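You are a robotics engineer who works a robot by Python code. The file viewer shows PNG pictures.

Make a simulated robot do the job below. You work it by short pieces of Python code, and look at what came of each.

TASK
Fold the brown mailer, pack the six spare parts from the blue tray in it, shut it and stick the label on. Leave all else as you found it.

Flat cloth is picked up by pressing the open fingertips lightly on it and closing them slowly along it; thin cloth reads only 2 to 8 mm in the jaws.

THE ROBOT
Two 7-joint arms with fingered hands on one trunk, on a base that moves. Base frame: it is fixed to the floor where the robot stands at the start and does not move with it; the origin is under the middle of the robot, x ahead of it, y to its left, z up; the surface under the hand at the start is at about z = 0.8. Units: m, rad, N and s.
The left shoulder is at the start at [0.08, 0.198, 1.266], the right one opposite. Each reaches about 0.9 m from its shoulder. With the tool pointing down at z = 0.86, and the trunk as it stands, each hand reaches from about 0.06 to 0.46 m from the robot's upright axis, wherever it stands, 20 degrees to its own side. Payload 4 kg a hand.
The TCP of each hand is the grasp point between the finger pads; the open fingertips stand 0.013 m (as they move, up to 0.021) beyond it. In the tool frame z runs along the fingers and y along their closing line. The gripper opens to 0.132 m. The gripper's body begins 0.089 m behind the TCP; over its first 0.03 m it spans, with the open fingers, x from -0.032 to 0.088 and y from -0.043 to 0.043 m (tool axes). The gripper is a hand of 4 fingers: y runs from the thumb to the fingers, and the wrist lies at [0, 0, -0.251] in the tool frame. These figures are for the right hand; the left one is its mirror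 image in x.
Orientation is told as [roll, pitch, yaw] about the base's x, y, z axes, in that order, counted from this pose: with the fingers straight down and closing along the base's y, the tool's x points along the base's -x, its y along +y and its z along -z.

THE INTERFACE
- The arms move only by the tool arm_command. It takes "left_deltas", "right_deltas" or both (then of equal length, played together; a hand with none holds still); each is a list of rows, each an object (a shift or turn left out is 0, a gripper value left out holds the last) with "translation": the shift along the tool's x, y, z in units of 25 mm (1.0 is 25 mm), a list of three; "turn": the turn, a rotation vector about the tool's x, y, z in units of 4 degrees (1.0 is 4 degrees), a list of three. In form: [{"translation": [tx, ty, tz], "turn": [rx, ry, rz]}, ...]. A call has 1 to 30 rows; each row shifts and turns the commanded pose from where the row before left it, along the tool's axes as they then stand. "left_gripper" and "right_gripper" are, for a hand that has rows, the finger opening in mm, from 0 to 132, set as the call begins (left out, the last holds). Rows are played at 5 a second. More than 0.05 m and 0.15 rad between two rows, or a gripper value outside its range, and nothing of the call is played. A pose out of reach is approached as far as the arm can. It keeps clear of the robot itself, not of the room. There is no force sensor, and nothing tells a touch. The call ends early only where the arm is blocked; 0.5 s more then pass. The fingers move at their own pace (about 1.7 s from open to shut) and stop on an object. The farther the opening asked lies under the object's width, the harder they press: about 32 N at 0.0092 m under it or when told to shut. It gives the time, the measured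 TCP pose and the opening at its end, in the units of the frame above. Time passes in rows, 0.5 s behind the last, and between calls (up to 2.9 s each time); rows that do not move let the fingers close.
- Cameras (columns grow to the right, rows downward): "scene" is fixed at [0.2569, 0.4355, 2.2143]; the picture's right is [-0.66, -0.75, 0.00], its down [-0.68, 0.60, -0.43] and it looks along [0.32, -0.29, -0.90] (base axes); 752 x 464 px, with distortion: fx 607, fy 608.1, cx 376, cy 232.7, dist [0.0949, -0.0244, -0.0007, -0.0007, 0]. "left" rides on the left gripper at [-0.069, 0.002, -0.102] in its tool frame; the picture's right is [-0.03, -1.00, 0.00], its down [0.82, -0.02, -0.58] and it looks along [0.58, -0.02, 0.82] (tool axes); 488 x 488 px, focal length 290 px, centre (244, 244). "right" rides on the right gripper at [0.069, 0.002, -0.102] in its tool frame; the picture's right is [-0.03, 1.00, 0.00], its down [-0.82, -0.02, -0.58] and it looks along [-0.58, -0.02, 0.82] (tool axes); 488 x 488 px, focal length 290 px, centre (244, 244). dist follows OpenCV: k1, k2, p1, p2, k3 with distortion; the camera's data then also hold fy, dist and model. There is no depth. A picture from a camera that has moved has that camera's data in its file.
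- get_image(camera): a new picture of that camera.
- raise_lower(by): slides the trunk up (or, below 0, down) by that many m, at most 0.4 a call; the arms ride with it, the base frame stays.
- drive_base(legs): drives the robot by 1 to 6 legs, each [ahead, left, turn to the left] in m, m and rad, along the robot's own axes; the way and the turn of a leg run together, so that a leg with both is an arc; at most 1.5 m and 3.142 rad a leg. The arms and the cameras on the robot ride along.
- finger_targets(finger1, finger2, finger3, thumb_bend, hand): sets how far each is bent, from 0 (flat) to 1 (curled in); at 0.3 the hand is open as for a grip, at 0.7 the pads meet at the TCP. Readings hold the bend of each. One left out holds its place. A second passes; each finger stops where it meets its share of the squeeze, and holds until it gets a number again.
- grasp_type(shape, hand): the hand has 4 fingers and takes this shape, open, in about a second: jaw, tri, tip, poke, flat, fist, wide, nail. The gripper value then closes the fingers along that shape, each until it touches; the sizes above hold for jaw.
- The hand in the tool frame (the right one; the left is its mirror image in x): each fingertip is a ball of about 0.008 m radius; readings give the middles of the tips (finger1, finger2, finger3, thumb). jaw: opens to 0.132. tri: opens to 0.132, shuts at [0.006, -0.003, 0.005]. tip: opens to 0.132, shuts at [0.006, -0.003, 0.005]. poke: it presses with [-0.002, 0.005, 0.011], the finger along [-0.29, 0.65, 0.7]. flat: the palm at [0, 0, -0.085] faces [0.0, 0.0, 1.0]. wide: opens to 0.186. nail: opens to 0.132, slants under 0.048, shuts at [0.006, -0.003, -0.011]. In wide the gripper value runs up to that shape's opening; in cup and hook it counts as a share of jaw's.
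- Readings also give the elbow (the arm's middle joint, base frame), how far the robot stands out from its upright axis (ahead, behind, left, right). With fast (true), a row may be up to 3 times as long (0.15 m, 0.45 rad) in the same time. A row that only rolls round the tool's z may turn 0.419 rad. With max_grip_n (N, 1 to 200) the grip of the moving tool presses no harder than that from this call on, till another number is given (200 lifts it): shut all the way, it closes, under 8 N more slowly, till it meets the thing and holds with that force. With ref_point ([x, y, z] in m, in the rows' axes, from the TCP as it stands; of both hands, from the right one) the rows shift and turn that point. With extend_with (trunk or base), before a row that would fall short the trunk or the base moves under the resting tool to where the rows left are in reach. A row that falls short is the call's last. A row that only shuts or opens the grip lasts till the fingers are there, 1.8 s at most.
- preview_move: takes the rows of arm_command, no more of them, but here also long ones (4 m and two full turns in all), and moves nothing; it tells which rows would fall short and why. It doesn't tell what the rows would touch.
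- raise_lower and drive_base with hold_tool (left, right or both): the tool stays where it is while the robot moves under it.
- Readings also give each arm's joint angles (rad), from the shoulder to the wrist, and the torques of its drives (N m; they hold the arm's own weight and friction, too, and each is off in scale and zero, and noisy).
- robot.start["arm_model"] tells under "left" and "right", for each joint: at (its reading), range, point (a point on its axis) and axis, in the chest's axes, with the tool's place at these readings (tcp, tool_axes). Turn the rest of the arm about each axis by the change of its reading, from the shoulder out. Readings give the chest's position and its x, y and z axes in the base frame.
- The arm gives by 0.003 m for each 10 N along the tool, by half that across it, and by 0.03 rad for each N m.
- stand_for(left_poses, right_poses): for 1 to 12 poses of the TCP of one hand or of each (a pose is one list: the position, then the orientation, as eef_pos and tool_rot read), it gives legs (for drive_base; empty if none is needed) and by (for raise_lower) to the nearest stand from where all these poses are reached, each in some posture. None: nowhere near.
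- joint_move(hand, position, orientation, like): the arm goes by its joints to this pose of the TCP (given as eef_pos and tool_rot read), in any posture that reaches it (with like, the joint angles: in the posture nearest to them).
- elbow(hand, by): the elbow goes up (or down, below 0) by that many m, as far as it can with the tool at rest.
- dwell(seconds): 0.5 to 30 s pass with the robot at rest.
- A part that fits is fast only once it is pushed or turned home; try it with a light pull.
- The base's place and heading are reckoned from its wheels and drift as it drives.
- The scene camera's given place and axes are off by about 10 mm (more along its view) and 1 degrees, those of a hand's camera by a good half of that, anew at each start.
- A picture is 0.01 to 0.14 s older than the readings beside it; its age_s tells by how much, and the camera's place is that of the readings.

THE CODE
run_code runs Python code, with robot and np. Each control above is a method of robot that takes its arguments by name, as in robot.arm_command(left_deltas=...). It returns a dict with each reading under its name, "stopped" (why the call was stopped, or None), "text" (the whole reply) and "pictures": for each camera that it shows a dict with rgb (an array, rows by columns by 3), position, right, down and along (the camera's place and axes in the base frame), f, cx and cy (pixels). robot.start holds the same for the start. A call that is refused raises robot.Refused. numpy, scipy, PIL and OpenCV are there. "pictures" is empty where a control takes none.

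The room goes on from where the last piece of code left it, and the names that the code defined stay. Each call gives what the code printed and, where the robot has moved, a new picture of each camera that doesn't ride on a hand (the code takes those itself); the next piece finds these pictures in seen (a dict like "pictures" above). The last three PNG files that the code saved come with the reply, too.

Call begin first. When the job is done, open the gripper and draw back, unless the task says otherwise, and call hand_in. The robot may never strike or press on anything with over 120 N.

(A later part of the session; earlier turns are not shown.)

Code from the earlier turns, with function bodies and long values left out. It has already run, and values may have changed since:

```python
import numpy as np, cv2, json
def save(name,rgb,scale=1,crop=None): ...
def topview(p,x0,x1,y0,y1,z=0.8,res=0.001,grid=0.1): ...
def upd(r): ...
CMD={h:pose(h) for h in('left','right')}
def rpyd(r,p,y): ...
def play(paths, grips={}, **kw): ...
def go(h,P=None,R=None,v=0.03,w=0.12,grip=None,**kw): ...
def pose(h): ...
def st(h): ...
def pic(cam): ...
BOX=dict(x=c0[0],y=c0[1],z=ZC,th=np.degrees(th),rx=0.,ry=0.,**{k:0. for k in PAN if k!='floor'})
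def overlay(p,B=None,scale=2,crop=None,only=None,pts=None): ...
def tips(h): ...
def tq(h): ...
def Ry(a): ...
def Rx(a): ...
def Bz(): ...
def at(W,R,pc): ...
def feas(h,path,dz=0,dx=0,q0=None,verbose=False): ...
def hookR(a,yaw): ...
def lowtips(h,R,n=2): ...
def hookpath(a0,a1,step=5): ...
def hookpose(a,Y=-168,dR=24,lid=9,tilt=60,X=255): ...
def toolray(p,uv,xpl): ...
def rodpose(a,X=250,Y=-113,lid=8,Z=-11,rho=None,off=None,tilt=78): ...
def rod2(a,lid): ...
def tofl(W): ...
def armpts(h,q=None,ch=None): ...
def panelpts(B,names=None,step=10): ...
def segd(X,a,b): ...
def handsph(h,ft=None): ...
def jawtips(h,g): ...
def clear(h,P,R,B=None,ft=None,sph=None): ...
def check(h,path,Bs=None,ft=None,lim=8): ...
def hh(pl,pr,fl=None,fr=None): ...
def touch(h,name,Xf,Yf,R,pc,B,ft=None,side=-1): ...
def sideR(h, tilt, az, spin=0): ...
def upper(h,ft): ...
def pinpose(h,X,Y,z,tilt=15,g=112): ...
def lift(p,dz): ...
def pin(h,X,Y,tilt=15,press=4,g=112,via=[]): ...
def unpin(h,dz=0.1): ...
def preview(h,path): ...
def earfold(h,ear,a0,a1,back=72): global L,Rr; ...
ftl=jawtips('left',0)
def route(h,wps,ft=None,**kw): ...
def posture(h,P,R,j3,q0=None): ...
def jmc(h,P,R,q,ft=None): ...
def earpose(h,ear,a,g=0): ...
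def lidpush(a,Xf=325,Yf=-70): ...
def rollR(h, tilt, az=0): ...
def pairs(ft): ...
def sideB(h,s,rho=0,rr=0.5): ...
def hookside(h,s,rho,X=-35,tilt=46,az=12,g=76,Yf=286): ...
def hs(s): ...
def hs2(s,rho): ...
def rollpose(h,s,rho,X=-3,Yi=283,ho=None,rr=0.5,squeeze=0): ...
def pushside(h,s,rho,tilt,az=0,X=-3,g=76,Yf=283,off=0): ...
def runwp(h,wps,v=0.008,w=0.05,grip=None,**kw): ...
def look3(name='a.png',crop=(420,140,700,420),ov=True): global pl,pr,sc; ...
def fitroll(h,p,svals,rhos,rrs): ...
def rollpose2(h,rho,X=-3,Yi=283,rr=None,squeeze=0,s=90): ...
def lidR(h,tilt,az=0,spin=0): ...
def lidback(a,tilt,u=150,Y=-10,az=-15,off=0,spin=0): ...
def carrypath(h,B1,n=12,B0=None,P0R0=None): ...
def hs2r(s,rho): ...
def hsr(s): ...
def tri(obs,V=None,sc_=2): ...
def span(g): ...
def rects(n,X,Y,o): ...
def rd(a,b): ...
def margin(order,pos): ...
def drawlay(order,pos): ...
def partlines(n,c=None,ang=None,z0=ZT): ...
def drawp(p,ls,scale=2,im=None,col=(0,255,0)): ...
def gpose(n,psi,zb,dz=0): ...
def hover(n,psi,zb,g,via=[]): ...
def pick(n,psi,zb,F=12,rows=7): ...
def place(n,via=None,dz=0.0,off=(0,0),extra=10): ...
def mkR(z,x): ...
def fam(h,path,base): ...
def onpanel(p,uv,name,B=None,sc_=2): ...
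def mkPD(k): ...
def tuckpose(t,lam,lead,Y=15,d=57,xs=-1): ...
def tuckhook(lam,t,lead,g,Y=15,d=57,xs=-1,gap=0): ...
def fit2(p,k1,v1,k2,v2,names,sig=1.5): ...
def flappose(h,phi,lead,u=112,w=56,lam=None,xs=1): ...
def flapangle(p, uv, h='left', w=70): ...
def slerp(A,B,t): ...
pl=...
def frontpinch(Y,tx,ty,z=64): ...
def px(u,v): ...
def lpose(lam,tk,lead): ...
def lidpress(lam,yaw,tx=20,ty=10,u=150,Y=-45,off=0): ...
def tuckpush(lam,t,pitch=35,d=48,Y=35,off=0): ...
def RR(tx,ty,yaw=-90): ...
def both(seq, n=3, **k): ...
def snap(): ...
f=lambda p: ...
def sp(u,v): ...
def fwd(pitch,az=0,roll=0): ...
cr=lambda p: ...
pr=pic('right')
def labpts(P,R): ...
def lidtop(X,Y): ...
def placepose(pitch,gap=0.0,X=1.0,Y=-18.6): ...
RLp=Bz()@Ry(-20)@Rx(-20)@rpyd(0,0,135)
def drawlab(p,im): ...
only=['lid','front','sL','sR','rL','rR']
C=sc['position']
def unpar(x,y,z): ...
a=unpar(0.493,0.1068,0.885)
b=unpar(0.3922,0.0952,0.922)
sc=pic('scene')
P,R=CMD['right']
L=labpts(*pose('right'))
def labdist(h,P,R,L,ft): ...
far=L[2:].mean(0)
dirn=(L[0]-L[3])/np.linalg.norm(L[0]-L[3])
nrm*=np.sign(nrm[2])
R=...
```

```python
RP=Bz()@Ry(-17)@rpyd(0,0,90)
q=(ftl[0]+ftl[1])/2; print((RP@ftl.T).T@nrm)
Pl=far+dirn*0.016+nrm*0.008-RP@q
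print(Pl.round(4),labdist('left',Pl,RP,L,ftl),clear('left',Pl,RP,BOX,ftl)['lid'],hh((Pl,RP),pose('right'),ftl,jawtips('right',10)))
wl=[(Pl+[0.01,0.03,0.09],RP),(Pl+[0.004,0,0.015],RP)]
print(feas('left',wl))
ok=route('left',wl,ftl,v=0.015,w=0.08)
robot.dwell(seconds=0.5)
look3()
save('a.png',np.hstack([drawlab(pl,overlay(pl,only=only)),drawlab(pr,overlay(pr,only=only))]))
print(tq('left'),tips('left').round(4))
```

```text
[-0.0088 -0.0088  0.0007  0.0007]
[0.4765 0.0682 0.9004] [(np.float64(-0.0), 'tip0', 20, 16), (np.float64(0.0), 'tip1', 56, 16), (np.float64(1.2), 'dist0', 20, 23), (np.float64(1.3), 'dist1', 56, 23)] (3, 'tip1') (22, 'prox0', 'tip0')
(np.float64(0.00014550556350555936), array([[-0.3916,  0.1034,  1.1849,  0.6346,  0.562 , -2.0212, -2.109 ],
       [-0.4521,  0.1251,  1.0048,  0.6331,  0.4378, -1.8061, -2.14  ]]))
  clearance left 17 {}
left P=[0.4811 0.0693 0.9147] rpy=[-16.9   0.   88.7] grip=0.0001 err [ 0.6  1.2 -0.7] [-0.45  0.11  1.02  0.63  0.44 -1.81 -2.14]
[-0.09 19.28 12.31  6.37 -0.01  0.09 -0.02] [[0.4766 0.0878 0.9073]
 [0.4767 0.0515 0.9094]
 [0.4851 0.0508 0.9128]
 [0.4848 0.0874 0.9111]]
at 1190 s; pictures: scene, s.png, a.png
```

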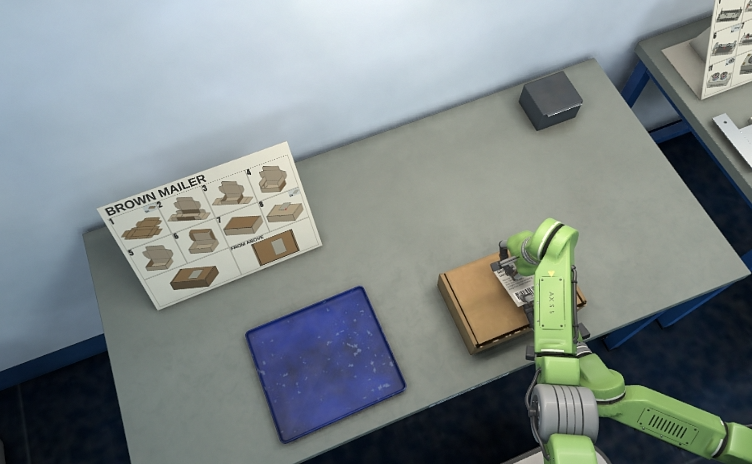

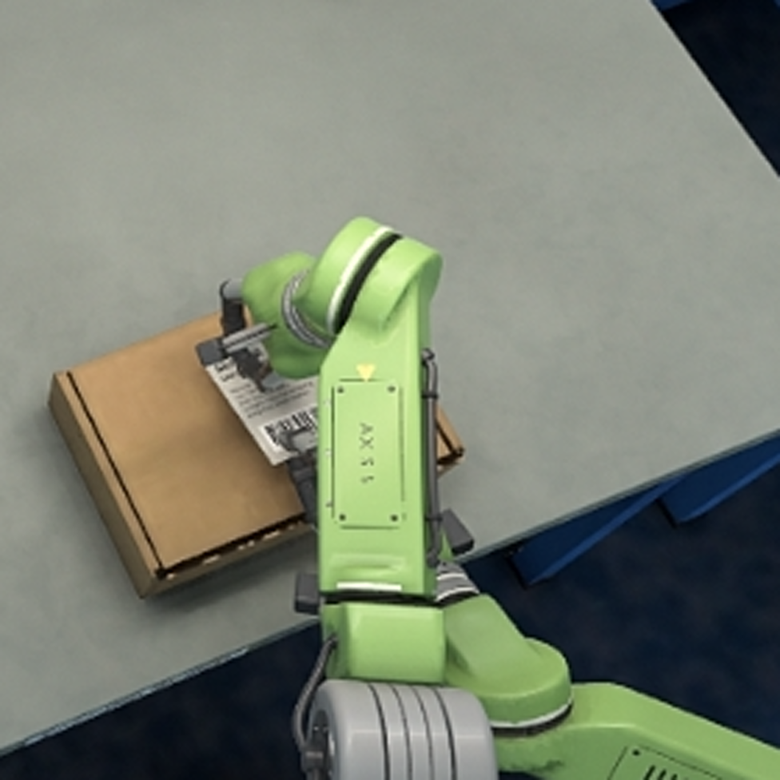

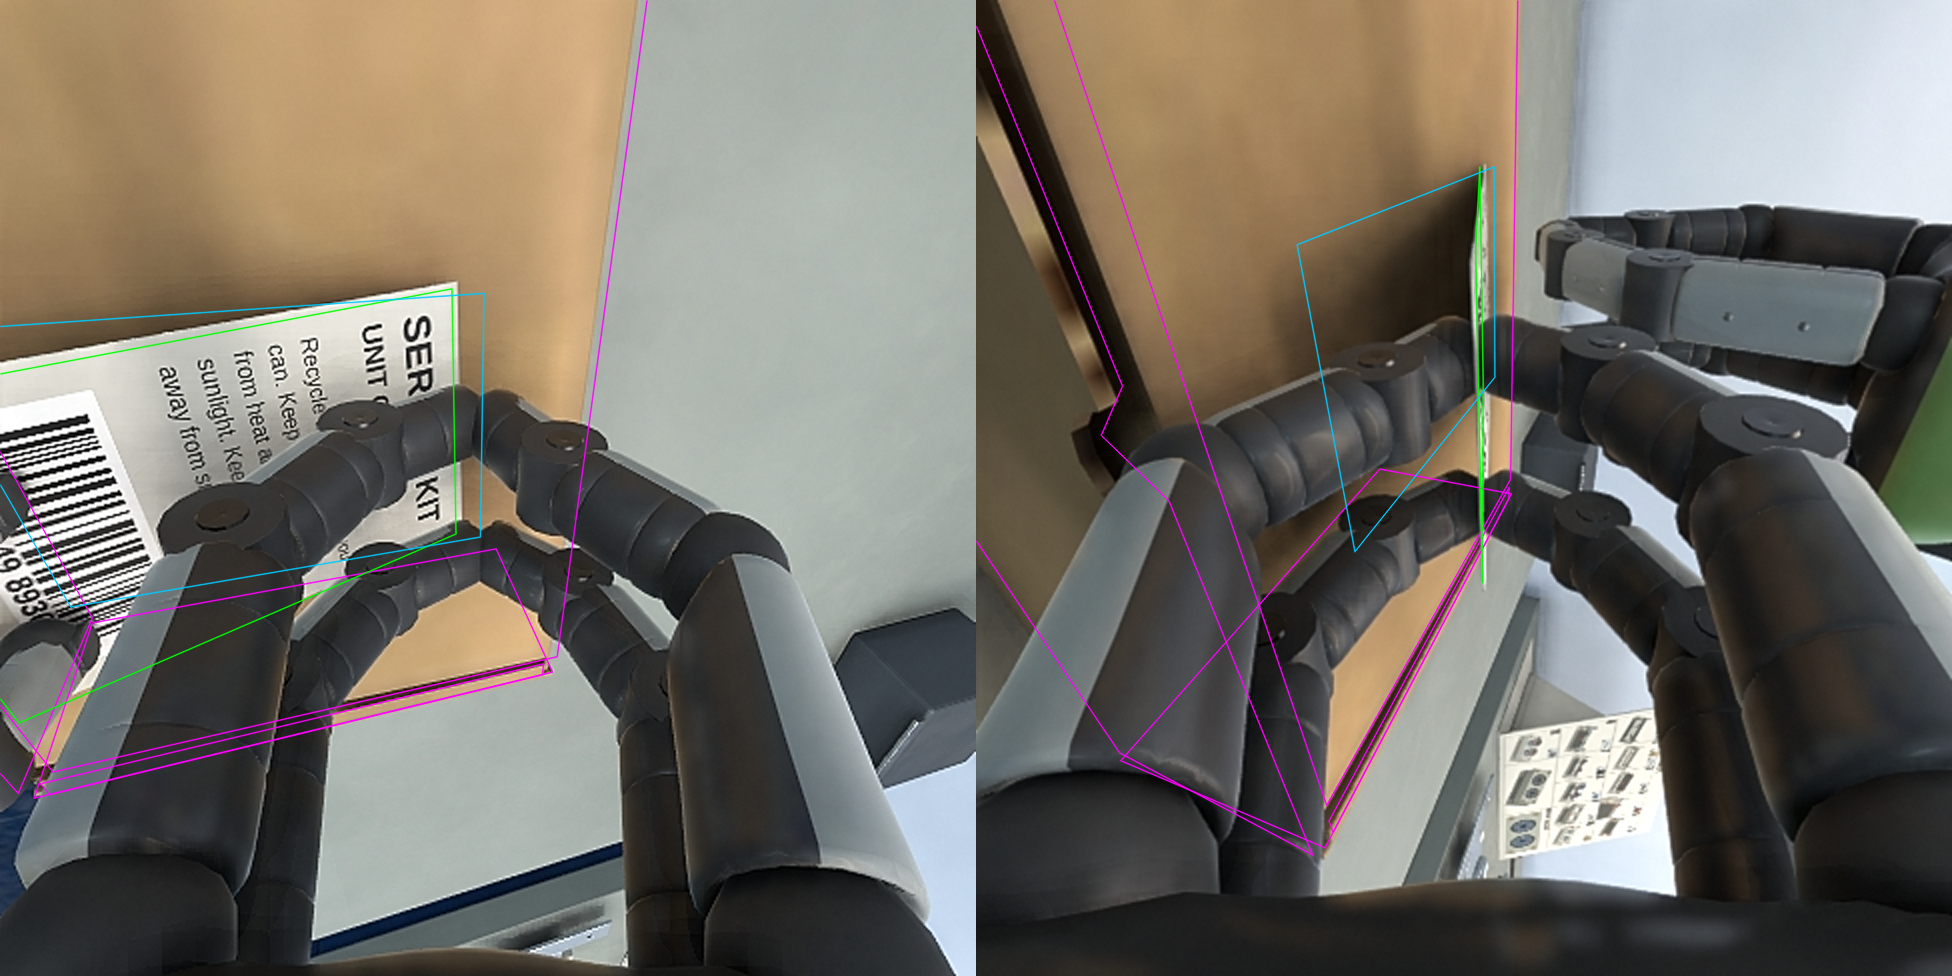

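```python
P,R=CMD['left']; ims=[]
for dz in (-0.013,-0.016,-0.018):
    go('left',P+[-0.0065,0,dz],R,v=0.003); print(tq('left'),tips('left')[:2].round(4))
    p=pic('right'); ims.append(cv2.resize(p['rgb'][60:220,200:360],None,fx=4,fy=4,interpolation=cv2.INTER_CUBIC))
save('a.png',np.hstack(ims))
pl=pic('left'); save('b.png',f(pl))
```

```text
left P=[0.4741 0.0672 0.9035] rpy=[-16.8   0.   88.7] grip=0.0001 err [-0.2 -1.7  1.5]
[ 0.24 18.85 12.12  6.61 -0.06  0.19 -0.1 ] [[0.4696 0.0857 0.8961]
 [0.4697 0.0494 0.8982]]
left P=[0.4751 0.0687 0.9002] rpy=[-16.9   0.   88.9] grip=0.0001 err [ 0.7 -0.2  1.2]
[-0.35 19.21 11.7   5.91 -0.04  0.15 -0.07] [[0.4705 0.0872 0.8928]
 [0.4707 0.0509 0.8949]]
left P=[0.4746 0.0688 0.8998] rpy=[-17.   -0.1  88.8] grip=0.0001 err [ 0.3 -0.1  2.8]
[-0.14 16.67  9.99  4.48  0.02  0.03 -0.07] [[0.4705 0.0871 0.8933]
 [0.4702 0.051  0.8945]]
at 1192 s; pictures: scene, a.png, b.png
```

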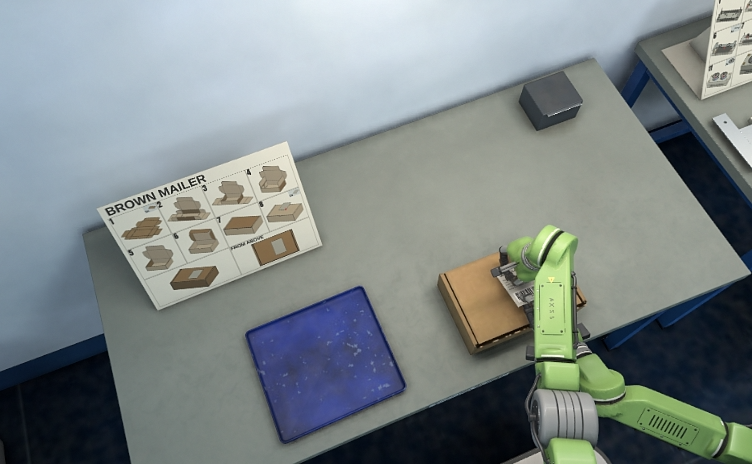

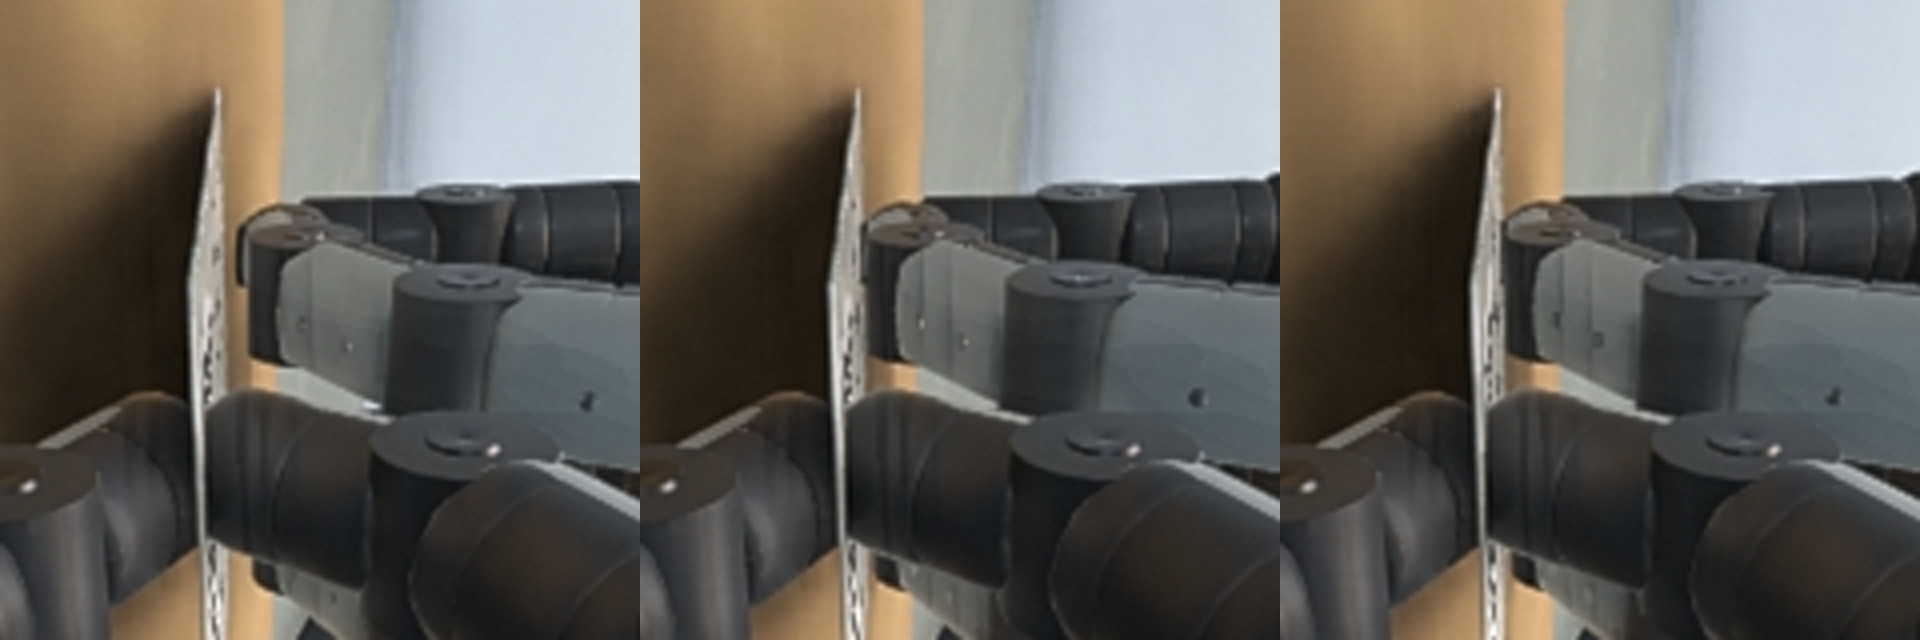

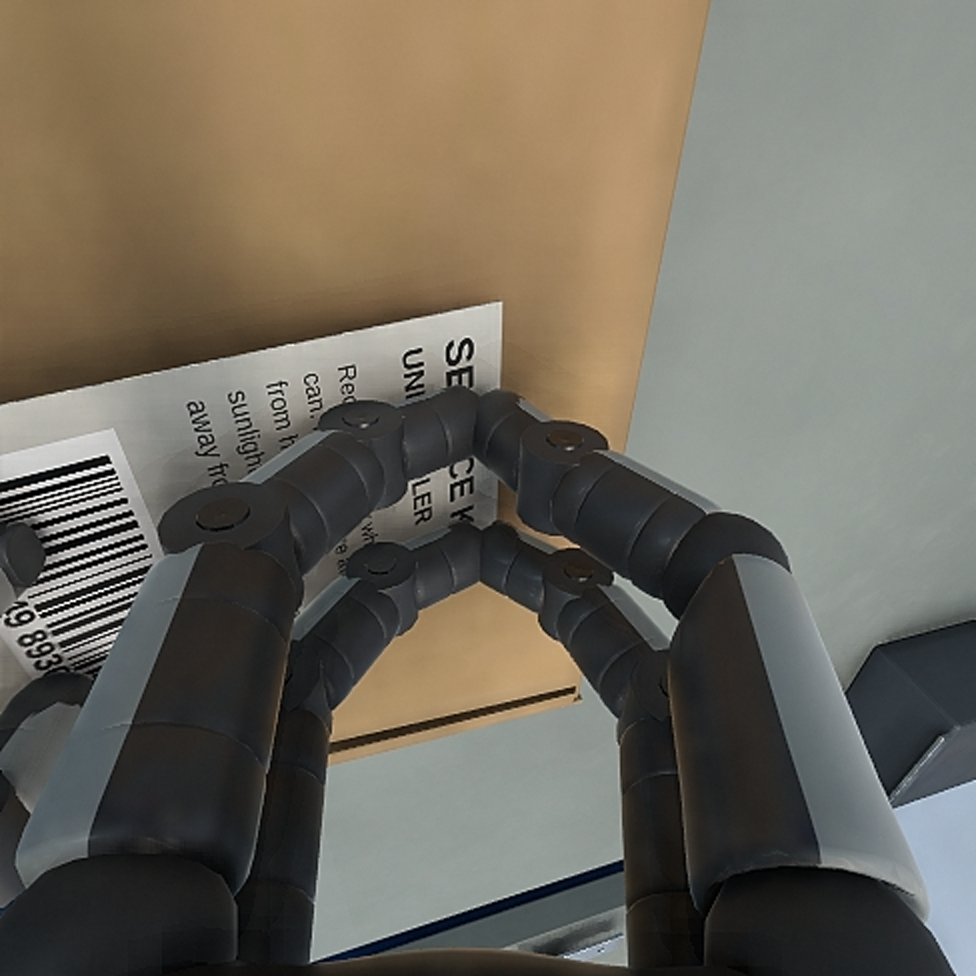

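```python
Pl_,Rl_=CMD['left']; P,R=CMD['right']
play({'right':[(P+[0,0,0.001],R)]*5,'left':[(Pl_+[0,0,-0.0003*i],Rl_) for i in range(1,6)]},{'right':8})
print(st('right'),tq('left'))
p0=pic('right')
P,R=CMD['right']; Pl_,Rl_=CMD['left']
d=-R[:,2]; d[2]*=0.6
play({'right':[(P+d*0.004*i,R) for i in range(1,10)],'left':[(Pl_+[0,0,-0.0002*i],Rl_) for i in range(1,10)]})
print(st('right'),st('left'),tq('left'))
look3(ov=False)
save('b.png',f(p0),0.6)
```

```text
right P=[0.3812 0.0704 0.9168] rpy=[ 69.4   0.  -91. ] grip=0.0068 [-0.23 16.59 10.01  4.41  0.1   0.04 -0.05]
right P=[0.347  0.0714 0.9264] rpy=[ 69.4   0.  -91. ] grip=0.0085 left P=[0.4743 0.0684 0.895 ] rpy=[-16.8   0.1  88.9] grip=0.0001 [ 0.15 19.24 11.78  6.06 -0.02  0.11 -0.04]
at 1197 s; pictures: scene, a.png, s.png, b.png
```

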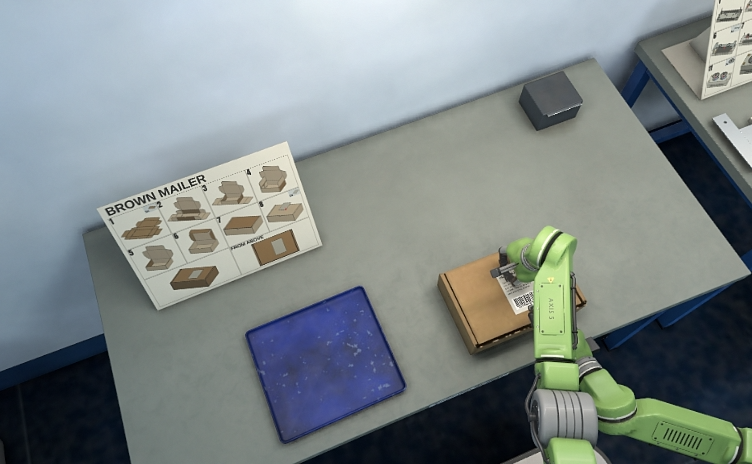

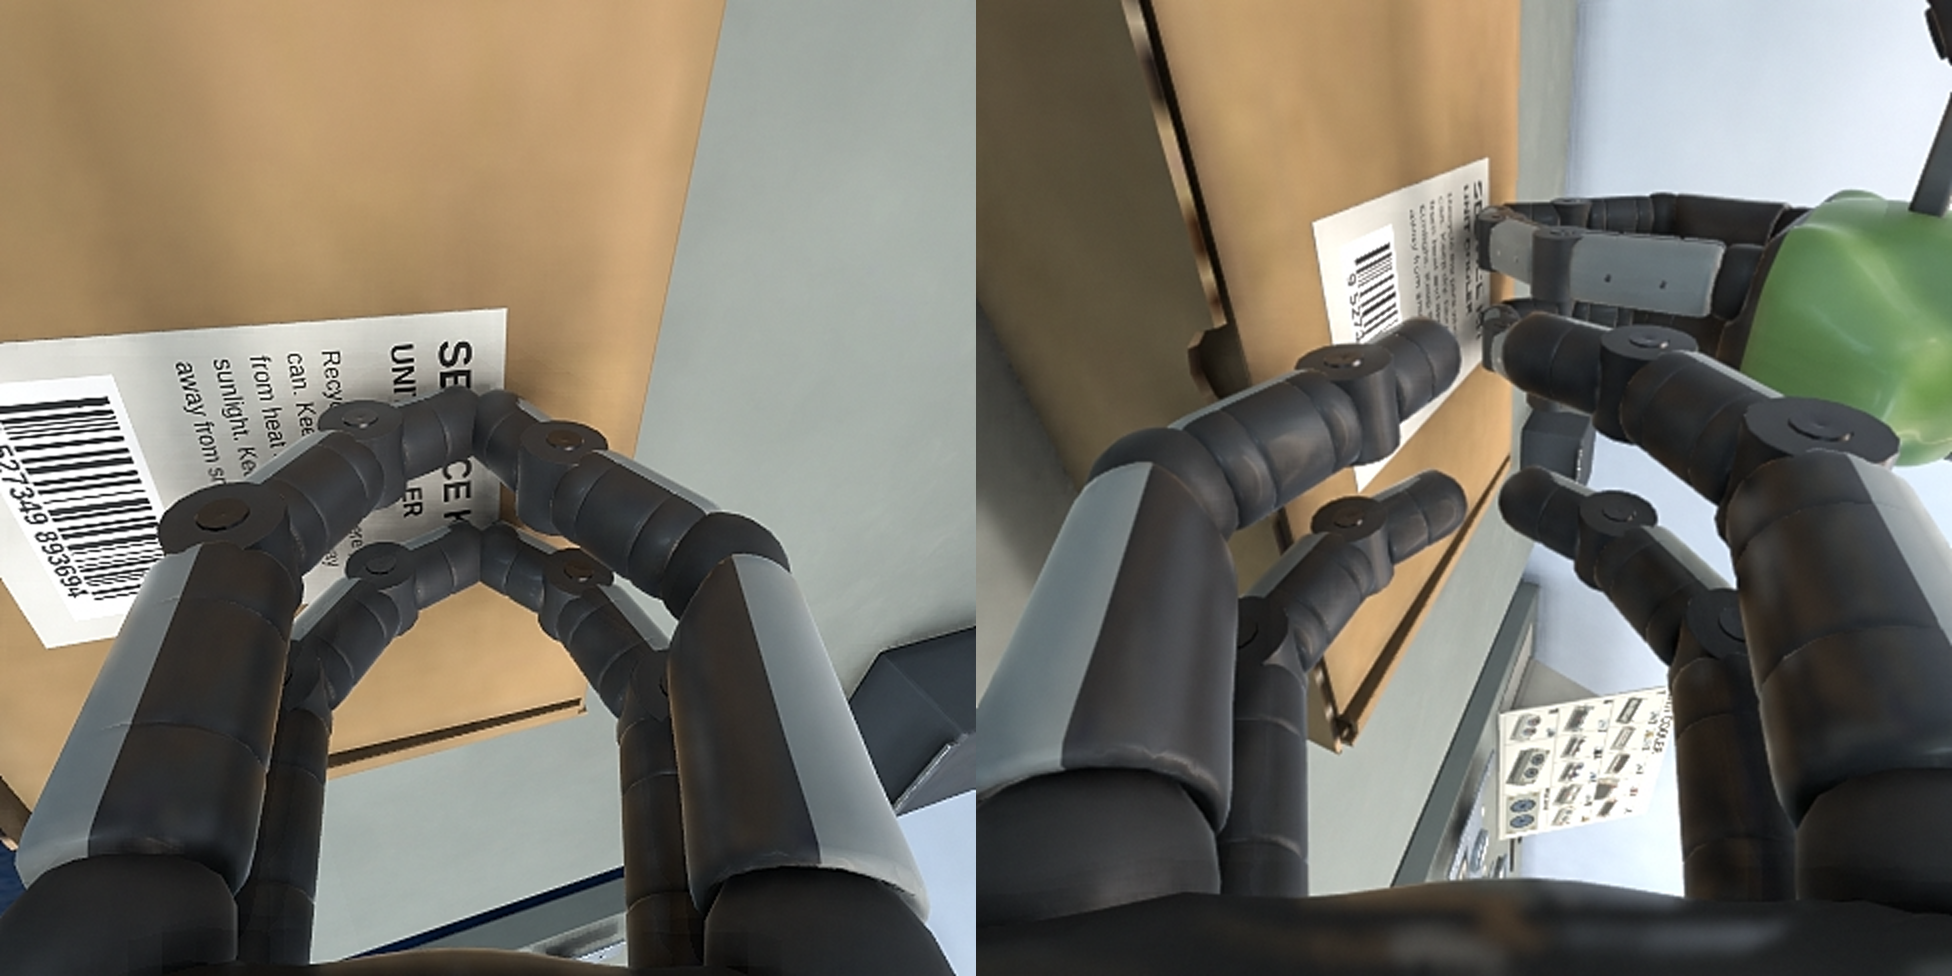

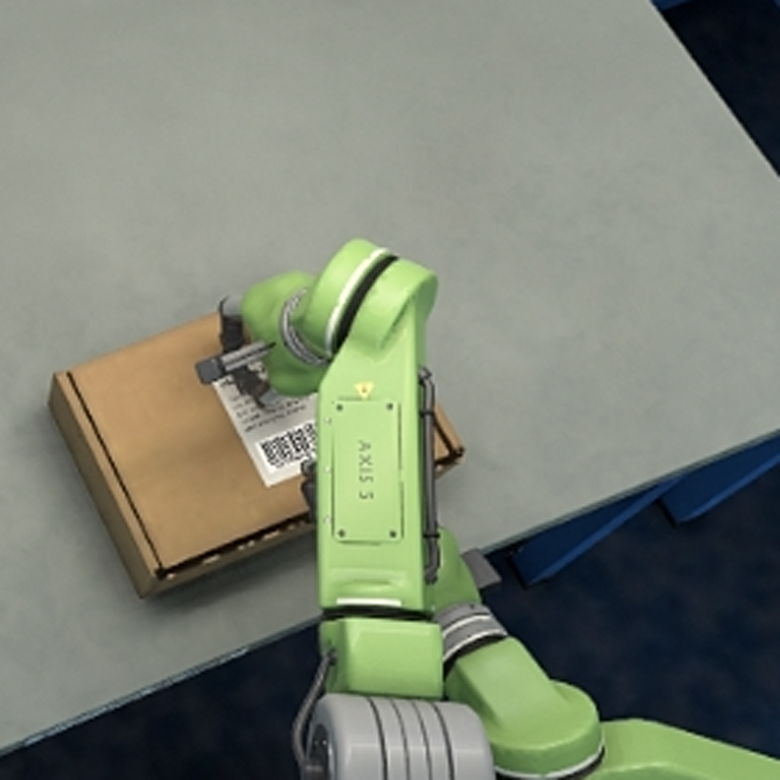

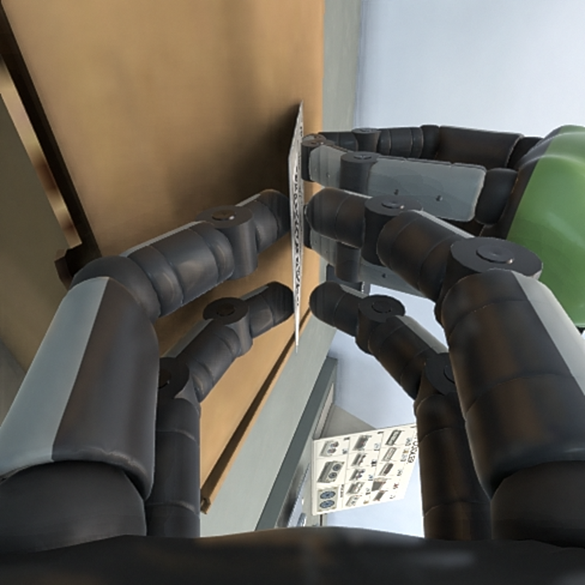

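```python
P,R=CMD['right']
go('right',P+[-0.02,-0.02,0.012],R,v=0.008)
Pl_,Rl_=CMD['left']; print(Pl_)
for dz in (0.002,0.004,0.0055):
    go('left',Pl_+[0,0,-dz],Rl_,v=0.001); print(tq('left'))
r=upd(robot.dwell(seconds=1.5)); print(st('left'),tq('left'))
look3(ov=False)
```

```text
right P=[0.328  0.0516 0.936 ] rpy=[ 69.4   0.1 -91.1] grip=0.0085 err [ 0.5 -0.4 -0.7]
[0.4744 0.0689 0.8937]
left P=[0.4742 0.0679 0.8947] rpy=[-16.9  -0.1  88.8] grip=0.0001 err [-0.1 -1.   3. ]
[ 0.21 16.91 10.62  5.05  0.22  0.17 -0.05]
left P=[0.4742 0.0674 0.8944] rpy=[-17.   -0.1  88.8] grip=0.0001 err [-0.2 -1.5  4.7]
[-0.4  15.83  9.13  4.44  0.06  0.45 -0.02]
left P=[0.4741 0.0674 0.8942] rpy=[-17.   -0.1  88.8] grip=0.0001 err [-0.3 -1.5  6. ]
[-0.44 15.02  8.52  3.92  0.17  0.45 -0.06]
left P=[0.474  0.0675 0.8941] rpy=[-17.1  -0.2  88.7] grip=0.0001 [-0.1  14.58  8.79  3.71  0.28  0.37  0.01]
at 1202 s; pictures: scene, a.png, s.png
```

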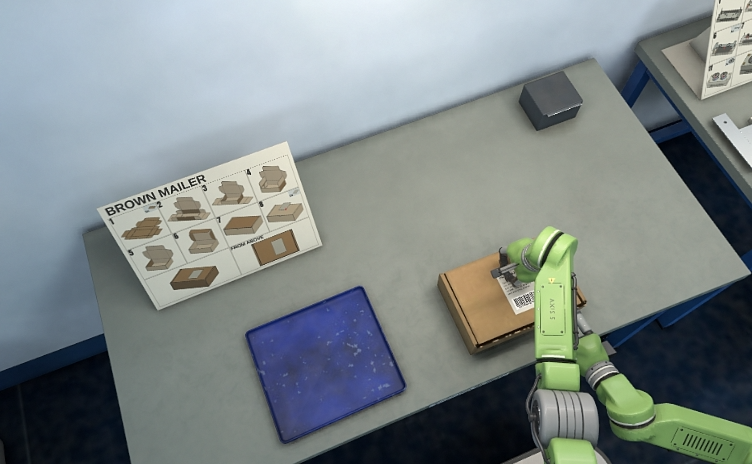

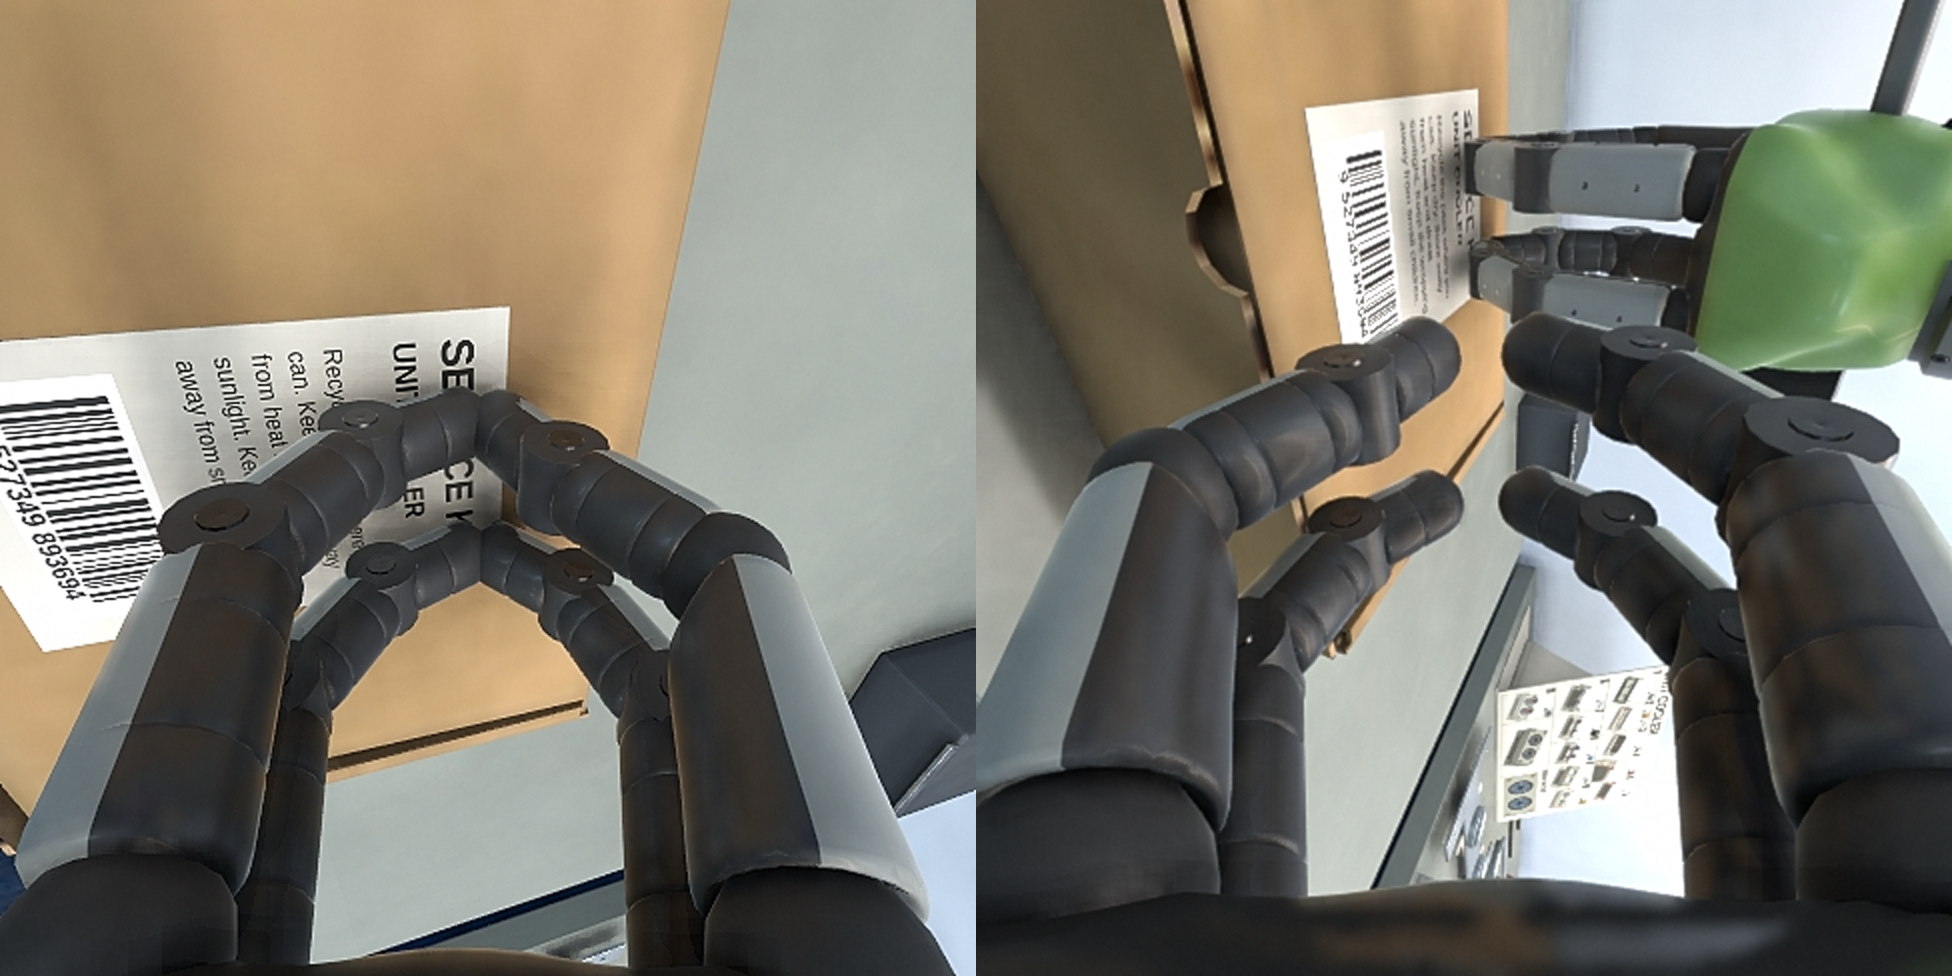

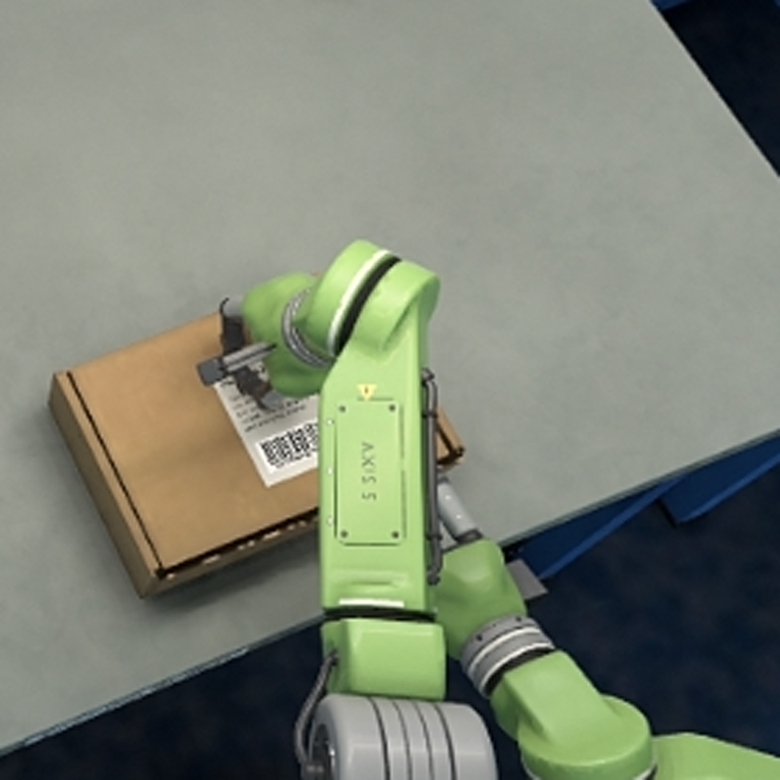

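```python
Pl_,Rl_=CMD['left']
go('left',Pl_+[0,0,0.02],Rl_,v=0.004)
P,R=CMD['right']
wr=[(P+[0.04,-0.06,0.025],R),(np.array([0.47,-0.09,1.0]),fwd(25)),(np.array([0.55,-0.22,1.03]),fwd(35))]
path=route('right',wr,jawtips('right',8),run=False); w,Q=feas('right',path); print(w,Q[:,:2].round(2).T)
```

```text
left P=[0.4728 0.0674 0.9104] rpy=[-16.9  -0.1  88.9] grip=0.0001 err [-1.6 -1.5  2.2]
  clearance right 14 {}
8.221448656043555e-05 [[-0.78 -0.67 -0.55 -0.42 -0.31 -0.22 -0.14 -0.07  0.01  0.08  0.14  0.19  0.24  0.28]
 [-0.8  -0.82 -0.84 -0.84 -0.83 -0.8  -0.76 -0.7  -0.65 -0.59 -0.52 -0.45 -0.36 -0.27]]
at 1204 s; pictures: scene
```

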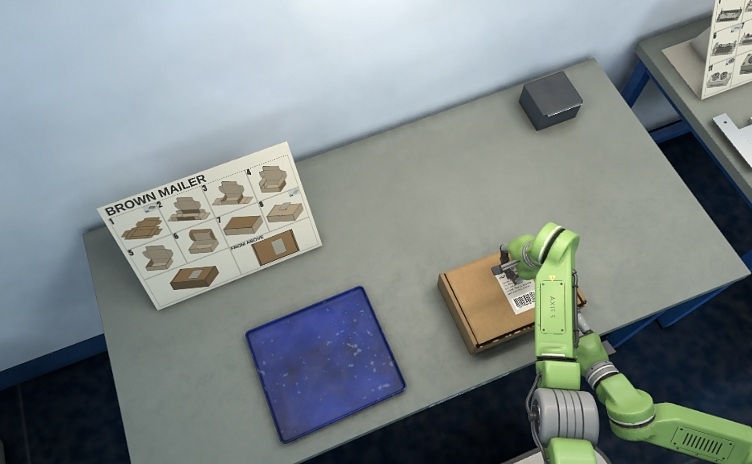

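```python
ok=route('right',wr,jawtips('right',8),v=0.015)
RV=Bz()@Ry(-6)@rpyd(0,0,90)
def presslab(x,y,zc,steps,R=RV,hold=1.2):
    go('left',[x,y,zc+0.012],R,v=0.01,w=0.05); robot.dwell(seconds=0.5); t0=np.array(tq('left')); print('free',t0)
    for dz in steps:
        go('left',[x,y,zc-dz],R,v=0.002); print('   ',(np.array(tq('left'))-t0).round(1))
    upd(robot.dwell(seconds=hold)); print('   hold',st('left'),(np.array(tq('left'))-t0).round(1))
if ok:
    presslab(0.428,0.0695,0.892,(0.0,0.003,0.006))
look3(ov=False)
```

```text
clearance right 27 {}
right P=[ 0.5496 -0.2217  1.0285] rpy=[ 54.8   0.1 -90. ] grip=0.0091 err [-0.4 -1.7 -1.5] [ 0.28 -0.27  1.09  1.16  0.61 -1.24  0.04]
left P=[0.4279 0.0672 0.9056] rpy=[-6.1  0.1 89.1] grip=0.0001 err [-0.1 -2.3  1.6]
free [-0.02 19.03 11.52  5.73  0.11 -0.05  0.02]
left P=[0.428 0.068 0.894] rpy=[-5.9  0.1 88.9] grip=0.0001 err [ 0.  -1.5  2. ]
    [-0.3 -0.6  0.4 -0.4 -0.   0.  -0. ]
left P=[0.4277 0.068  0.8937] rpy=[-6.1  0.  89. ] grip=0.0001 err [-0.3 -1.5  4.7]
    [-0.7 -2.7 -1.8 -1.1  0.1  0.2 -0.1]
left P=[0.4279 0.0679 0.8935] rpy=[-6.3 -0.1 89. ] grip=0.0001 err [-0.1 -1.6  7.5]
    [ 0.5 -5.5 -3.8 -2.6 -0.1  0.5 -0.1]
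   hold left P=[0.4281 0.0666 0.8921] rpy=[-6.1 -0.3 89.2] grip=0.0001 [ 0.5 -6.2 -3.7 -2.5 -0.1  0.5 -0.1]
at 1215 s; pictures: scene, a.png, s.png
```

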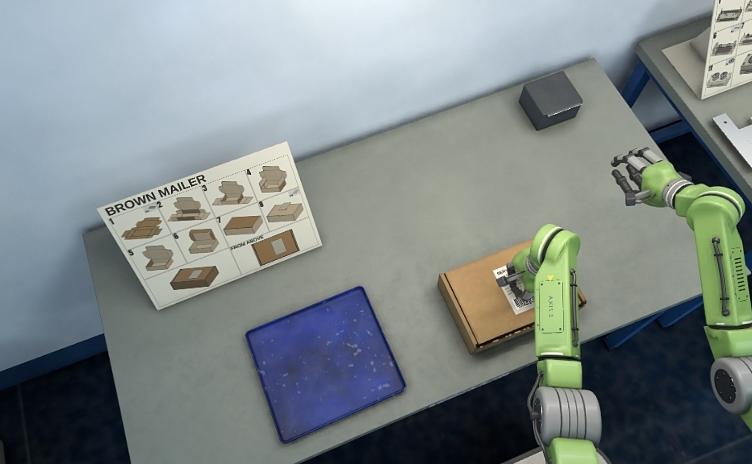

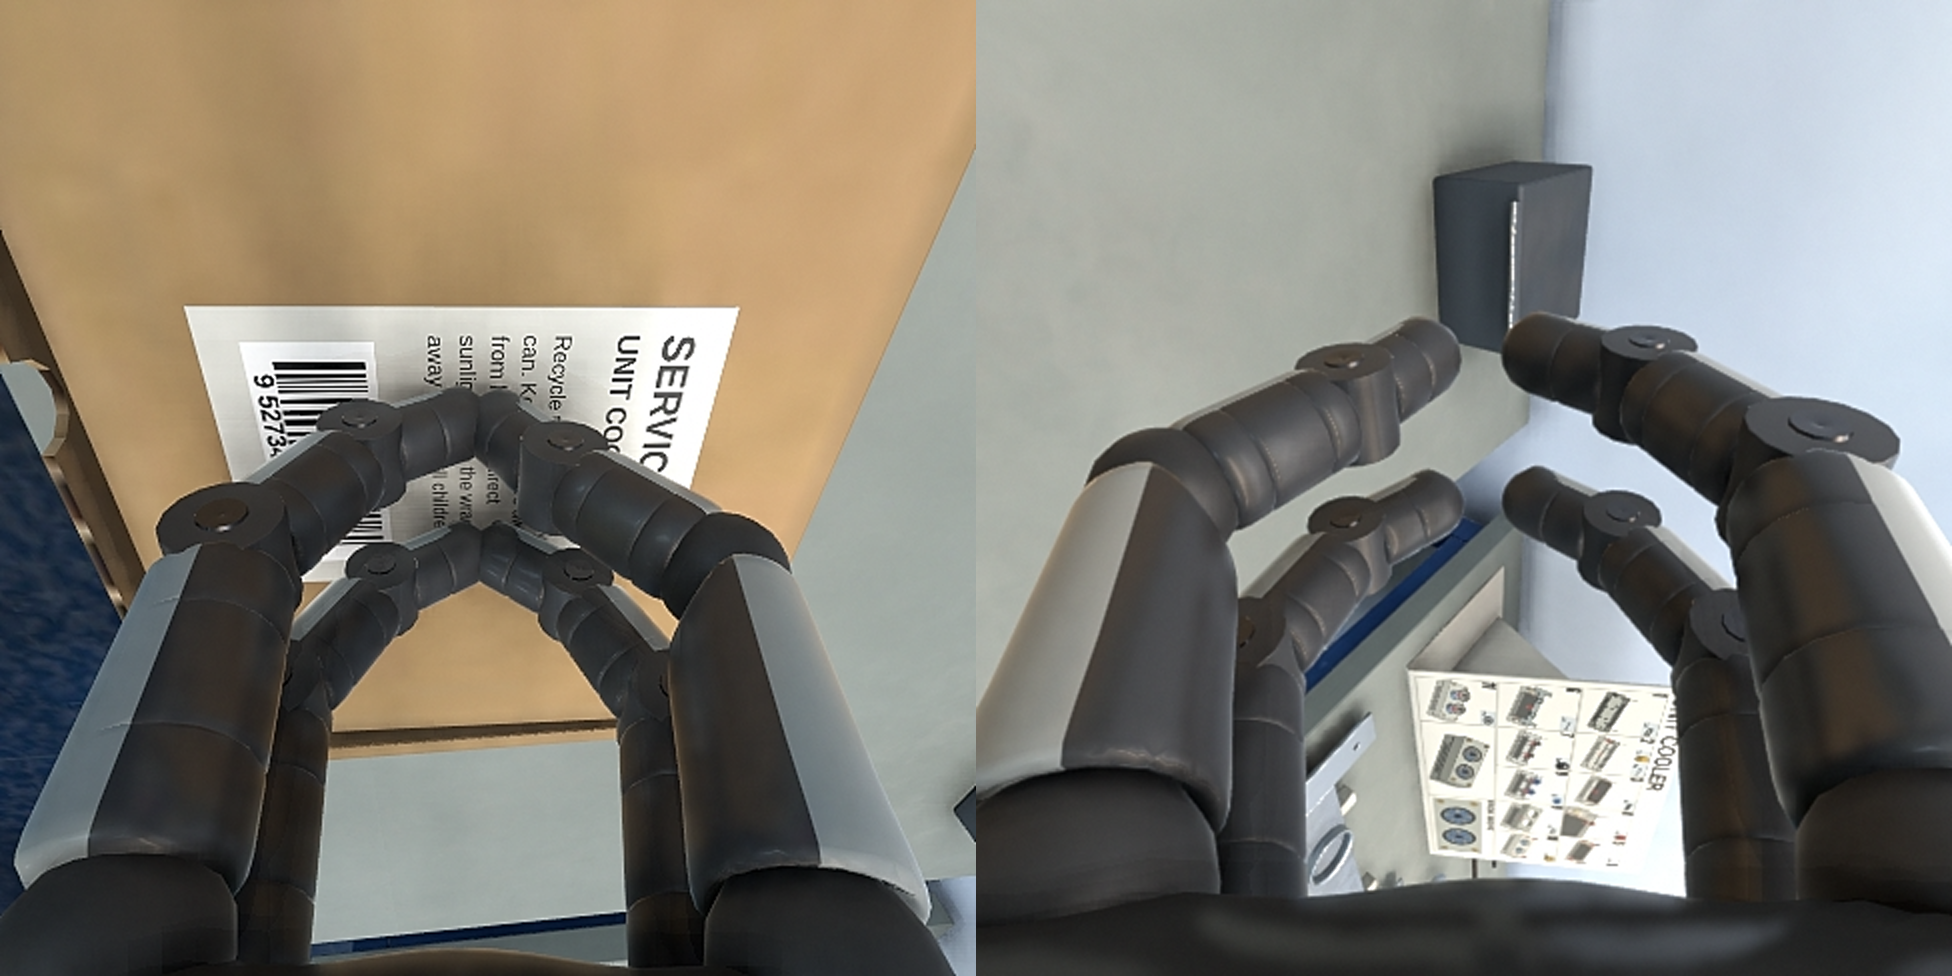

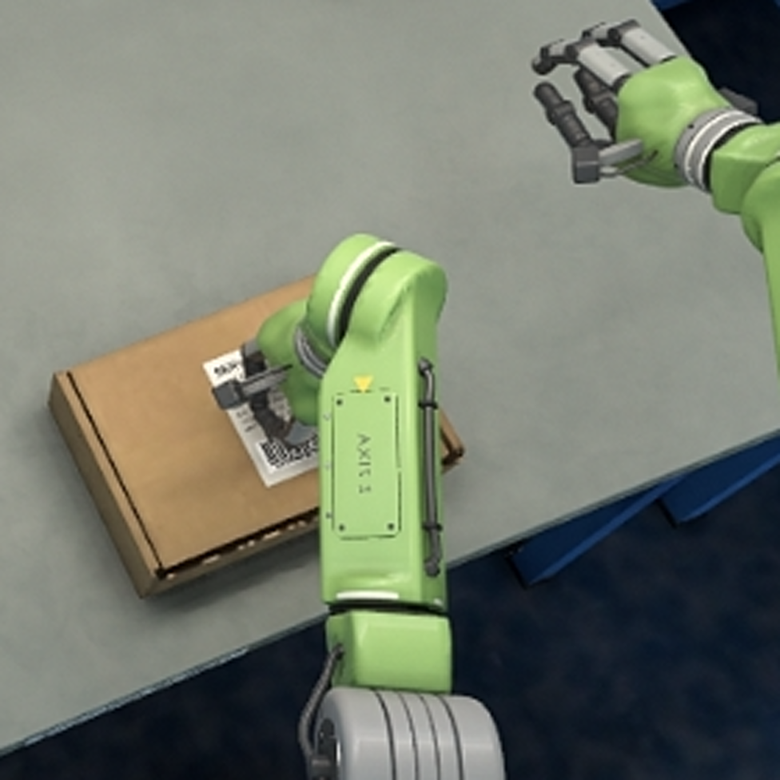

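```python
P,R=CMD['left']; go('left',P+[0,0,0.018],R,v=0.004)
presslab(0.388,0.0705,0.891,(0.0,0.003,0.006))
P,R=CMD['left']; go('left',P+[0,0,0.02],R,v=0.004)
go('left',[0.425,0.0705,0.905],RV,v=0.01); robot.dwell(seconds=0.5); pa=pic('left')
go('left',[0.425,0.0705,0.8895],RV,v=0.003); print(tq('left')); pb=pic('left')
go('left',[0.433,0.0705,0.8895],RV,v=0.002); print(tq('left')); pc=pic('left')
go('left',[0.433,0.0705,0.905],RV,v=0.004); go('left',[0.425,0.0705,0.905],RV,v=0.004); robot.dwell(seconds=0.5); pd_=pic('left')
tv=lambda p:topview(p,0.32,0.54,0.04,0.17,z=0.88,res=0.0003,grid=0.02)
save('a.png',np.hstack([tv(p) for p in (pa,pb,pc,pd_)]))
```

```text
left P=[0.4302 0.0664 0.9064] rpy=[-6.1 -0.1 89. ] grip=0.0001 err [ 2.2 -3.1  2.4]
left P=[0.3909 0.0694 0.9043] rpy=[-6.1  0.1 89. ] grip=0.0001 err [ 2.9 -1.1  1.3]
free [ 0.24 15.84 11.95  5.97  0.11 -0.04 -0.04]
left P=[0.3893 0.0685 0.8932] rpy=[-6.1 -0.1 88.9] grip=0.0001 err [ 1.3 -2.   2.2]
    [-0.2  0.  -0.2  0.1 -0.1  0.1  0. ]
left P=[0.3881 0.0693 0.8926] rpy=[-6.1 -0.1 89. ] grip=0.0001 err [ 0.1 -1.2  4.6]
    [ 0.  -1.5 -2.1 -1.6 -0.2  0.1 -0. ]
left P=[0.3878 0.0692 0.8921] rpy=[-6.2 -0.2 88.9] grip=0.0001 err [-0.2 -1.3  7.1]
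    [-1.  -5.5 -4.3 -2.4  0.2  0.4  0. ]
   hold left P=[0.3878 0.0687 0.8921] rpy=[-6.1 -0.2 89. ] grip=0.0001 [-0.4 -5.  -4.1 -2.6  0.2  0.4  0. ]
left P=[0.3896 0.0702 0.9056] rpy=[-6.1  0.1 89.1] grip=0.0001 err [ 1.6 -0.3  0.6]
left P=[0.4242 0.0708 0.9055] rpy=[-5.8  0.  89. ] grip=0.0001 err [-0.8  0.3  0.5]
left P=[0.4255 0.069  0.8928] rpy=[-6.1 -0.2 89. ] grip=0.0001 err [ 0.5 -1.5  3.3]
[-0.33 16.98 10.28  4.78  0.11  0.3  -0.07]
left P=[0.4323 0.0675 0.8931] rpy=[-6.  -0.2 89. ] grip=0.0001 err [-0.7 -3.   3.6]
[ 0.67 16.48 10.18  4.91 -0.11  0.2  -0.05]
left P=[0.4336 0.068  0.9062] rpy=[-5.8 -0.1 89. ] grip=0.0001 err [ 0.6 -2.5  1.2]
left P=[0.4249 0.0697 0.9058] rpy=[-6.  -0.1 89. ] grip=0.0001 err [-0.1 -0.8  0.8]
at 1231 s; pictures: scene, a.png
```

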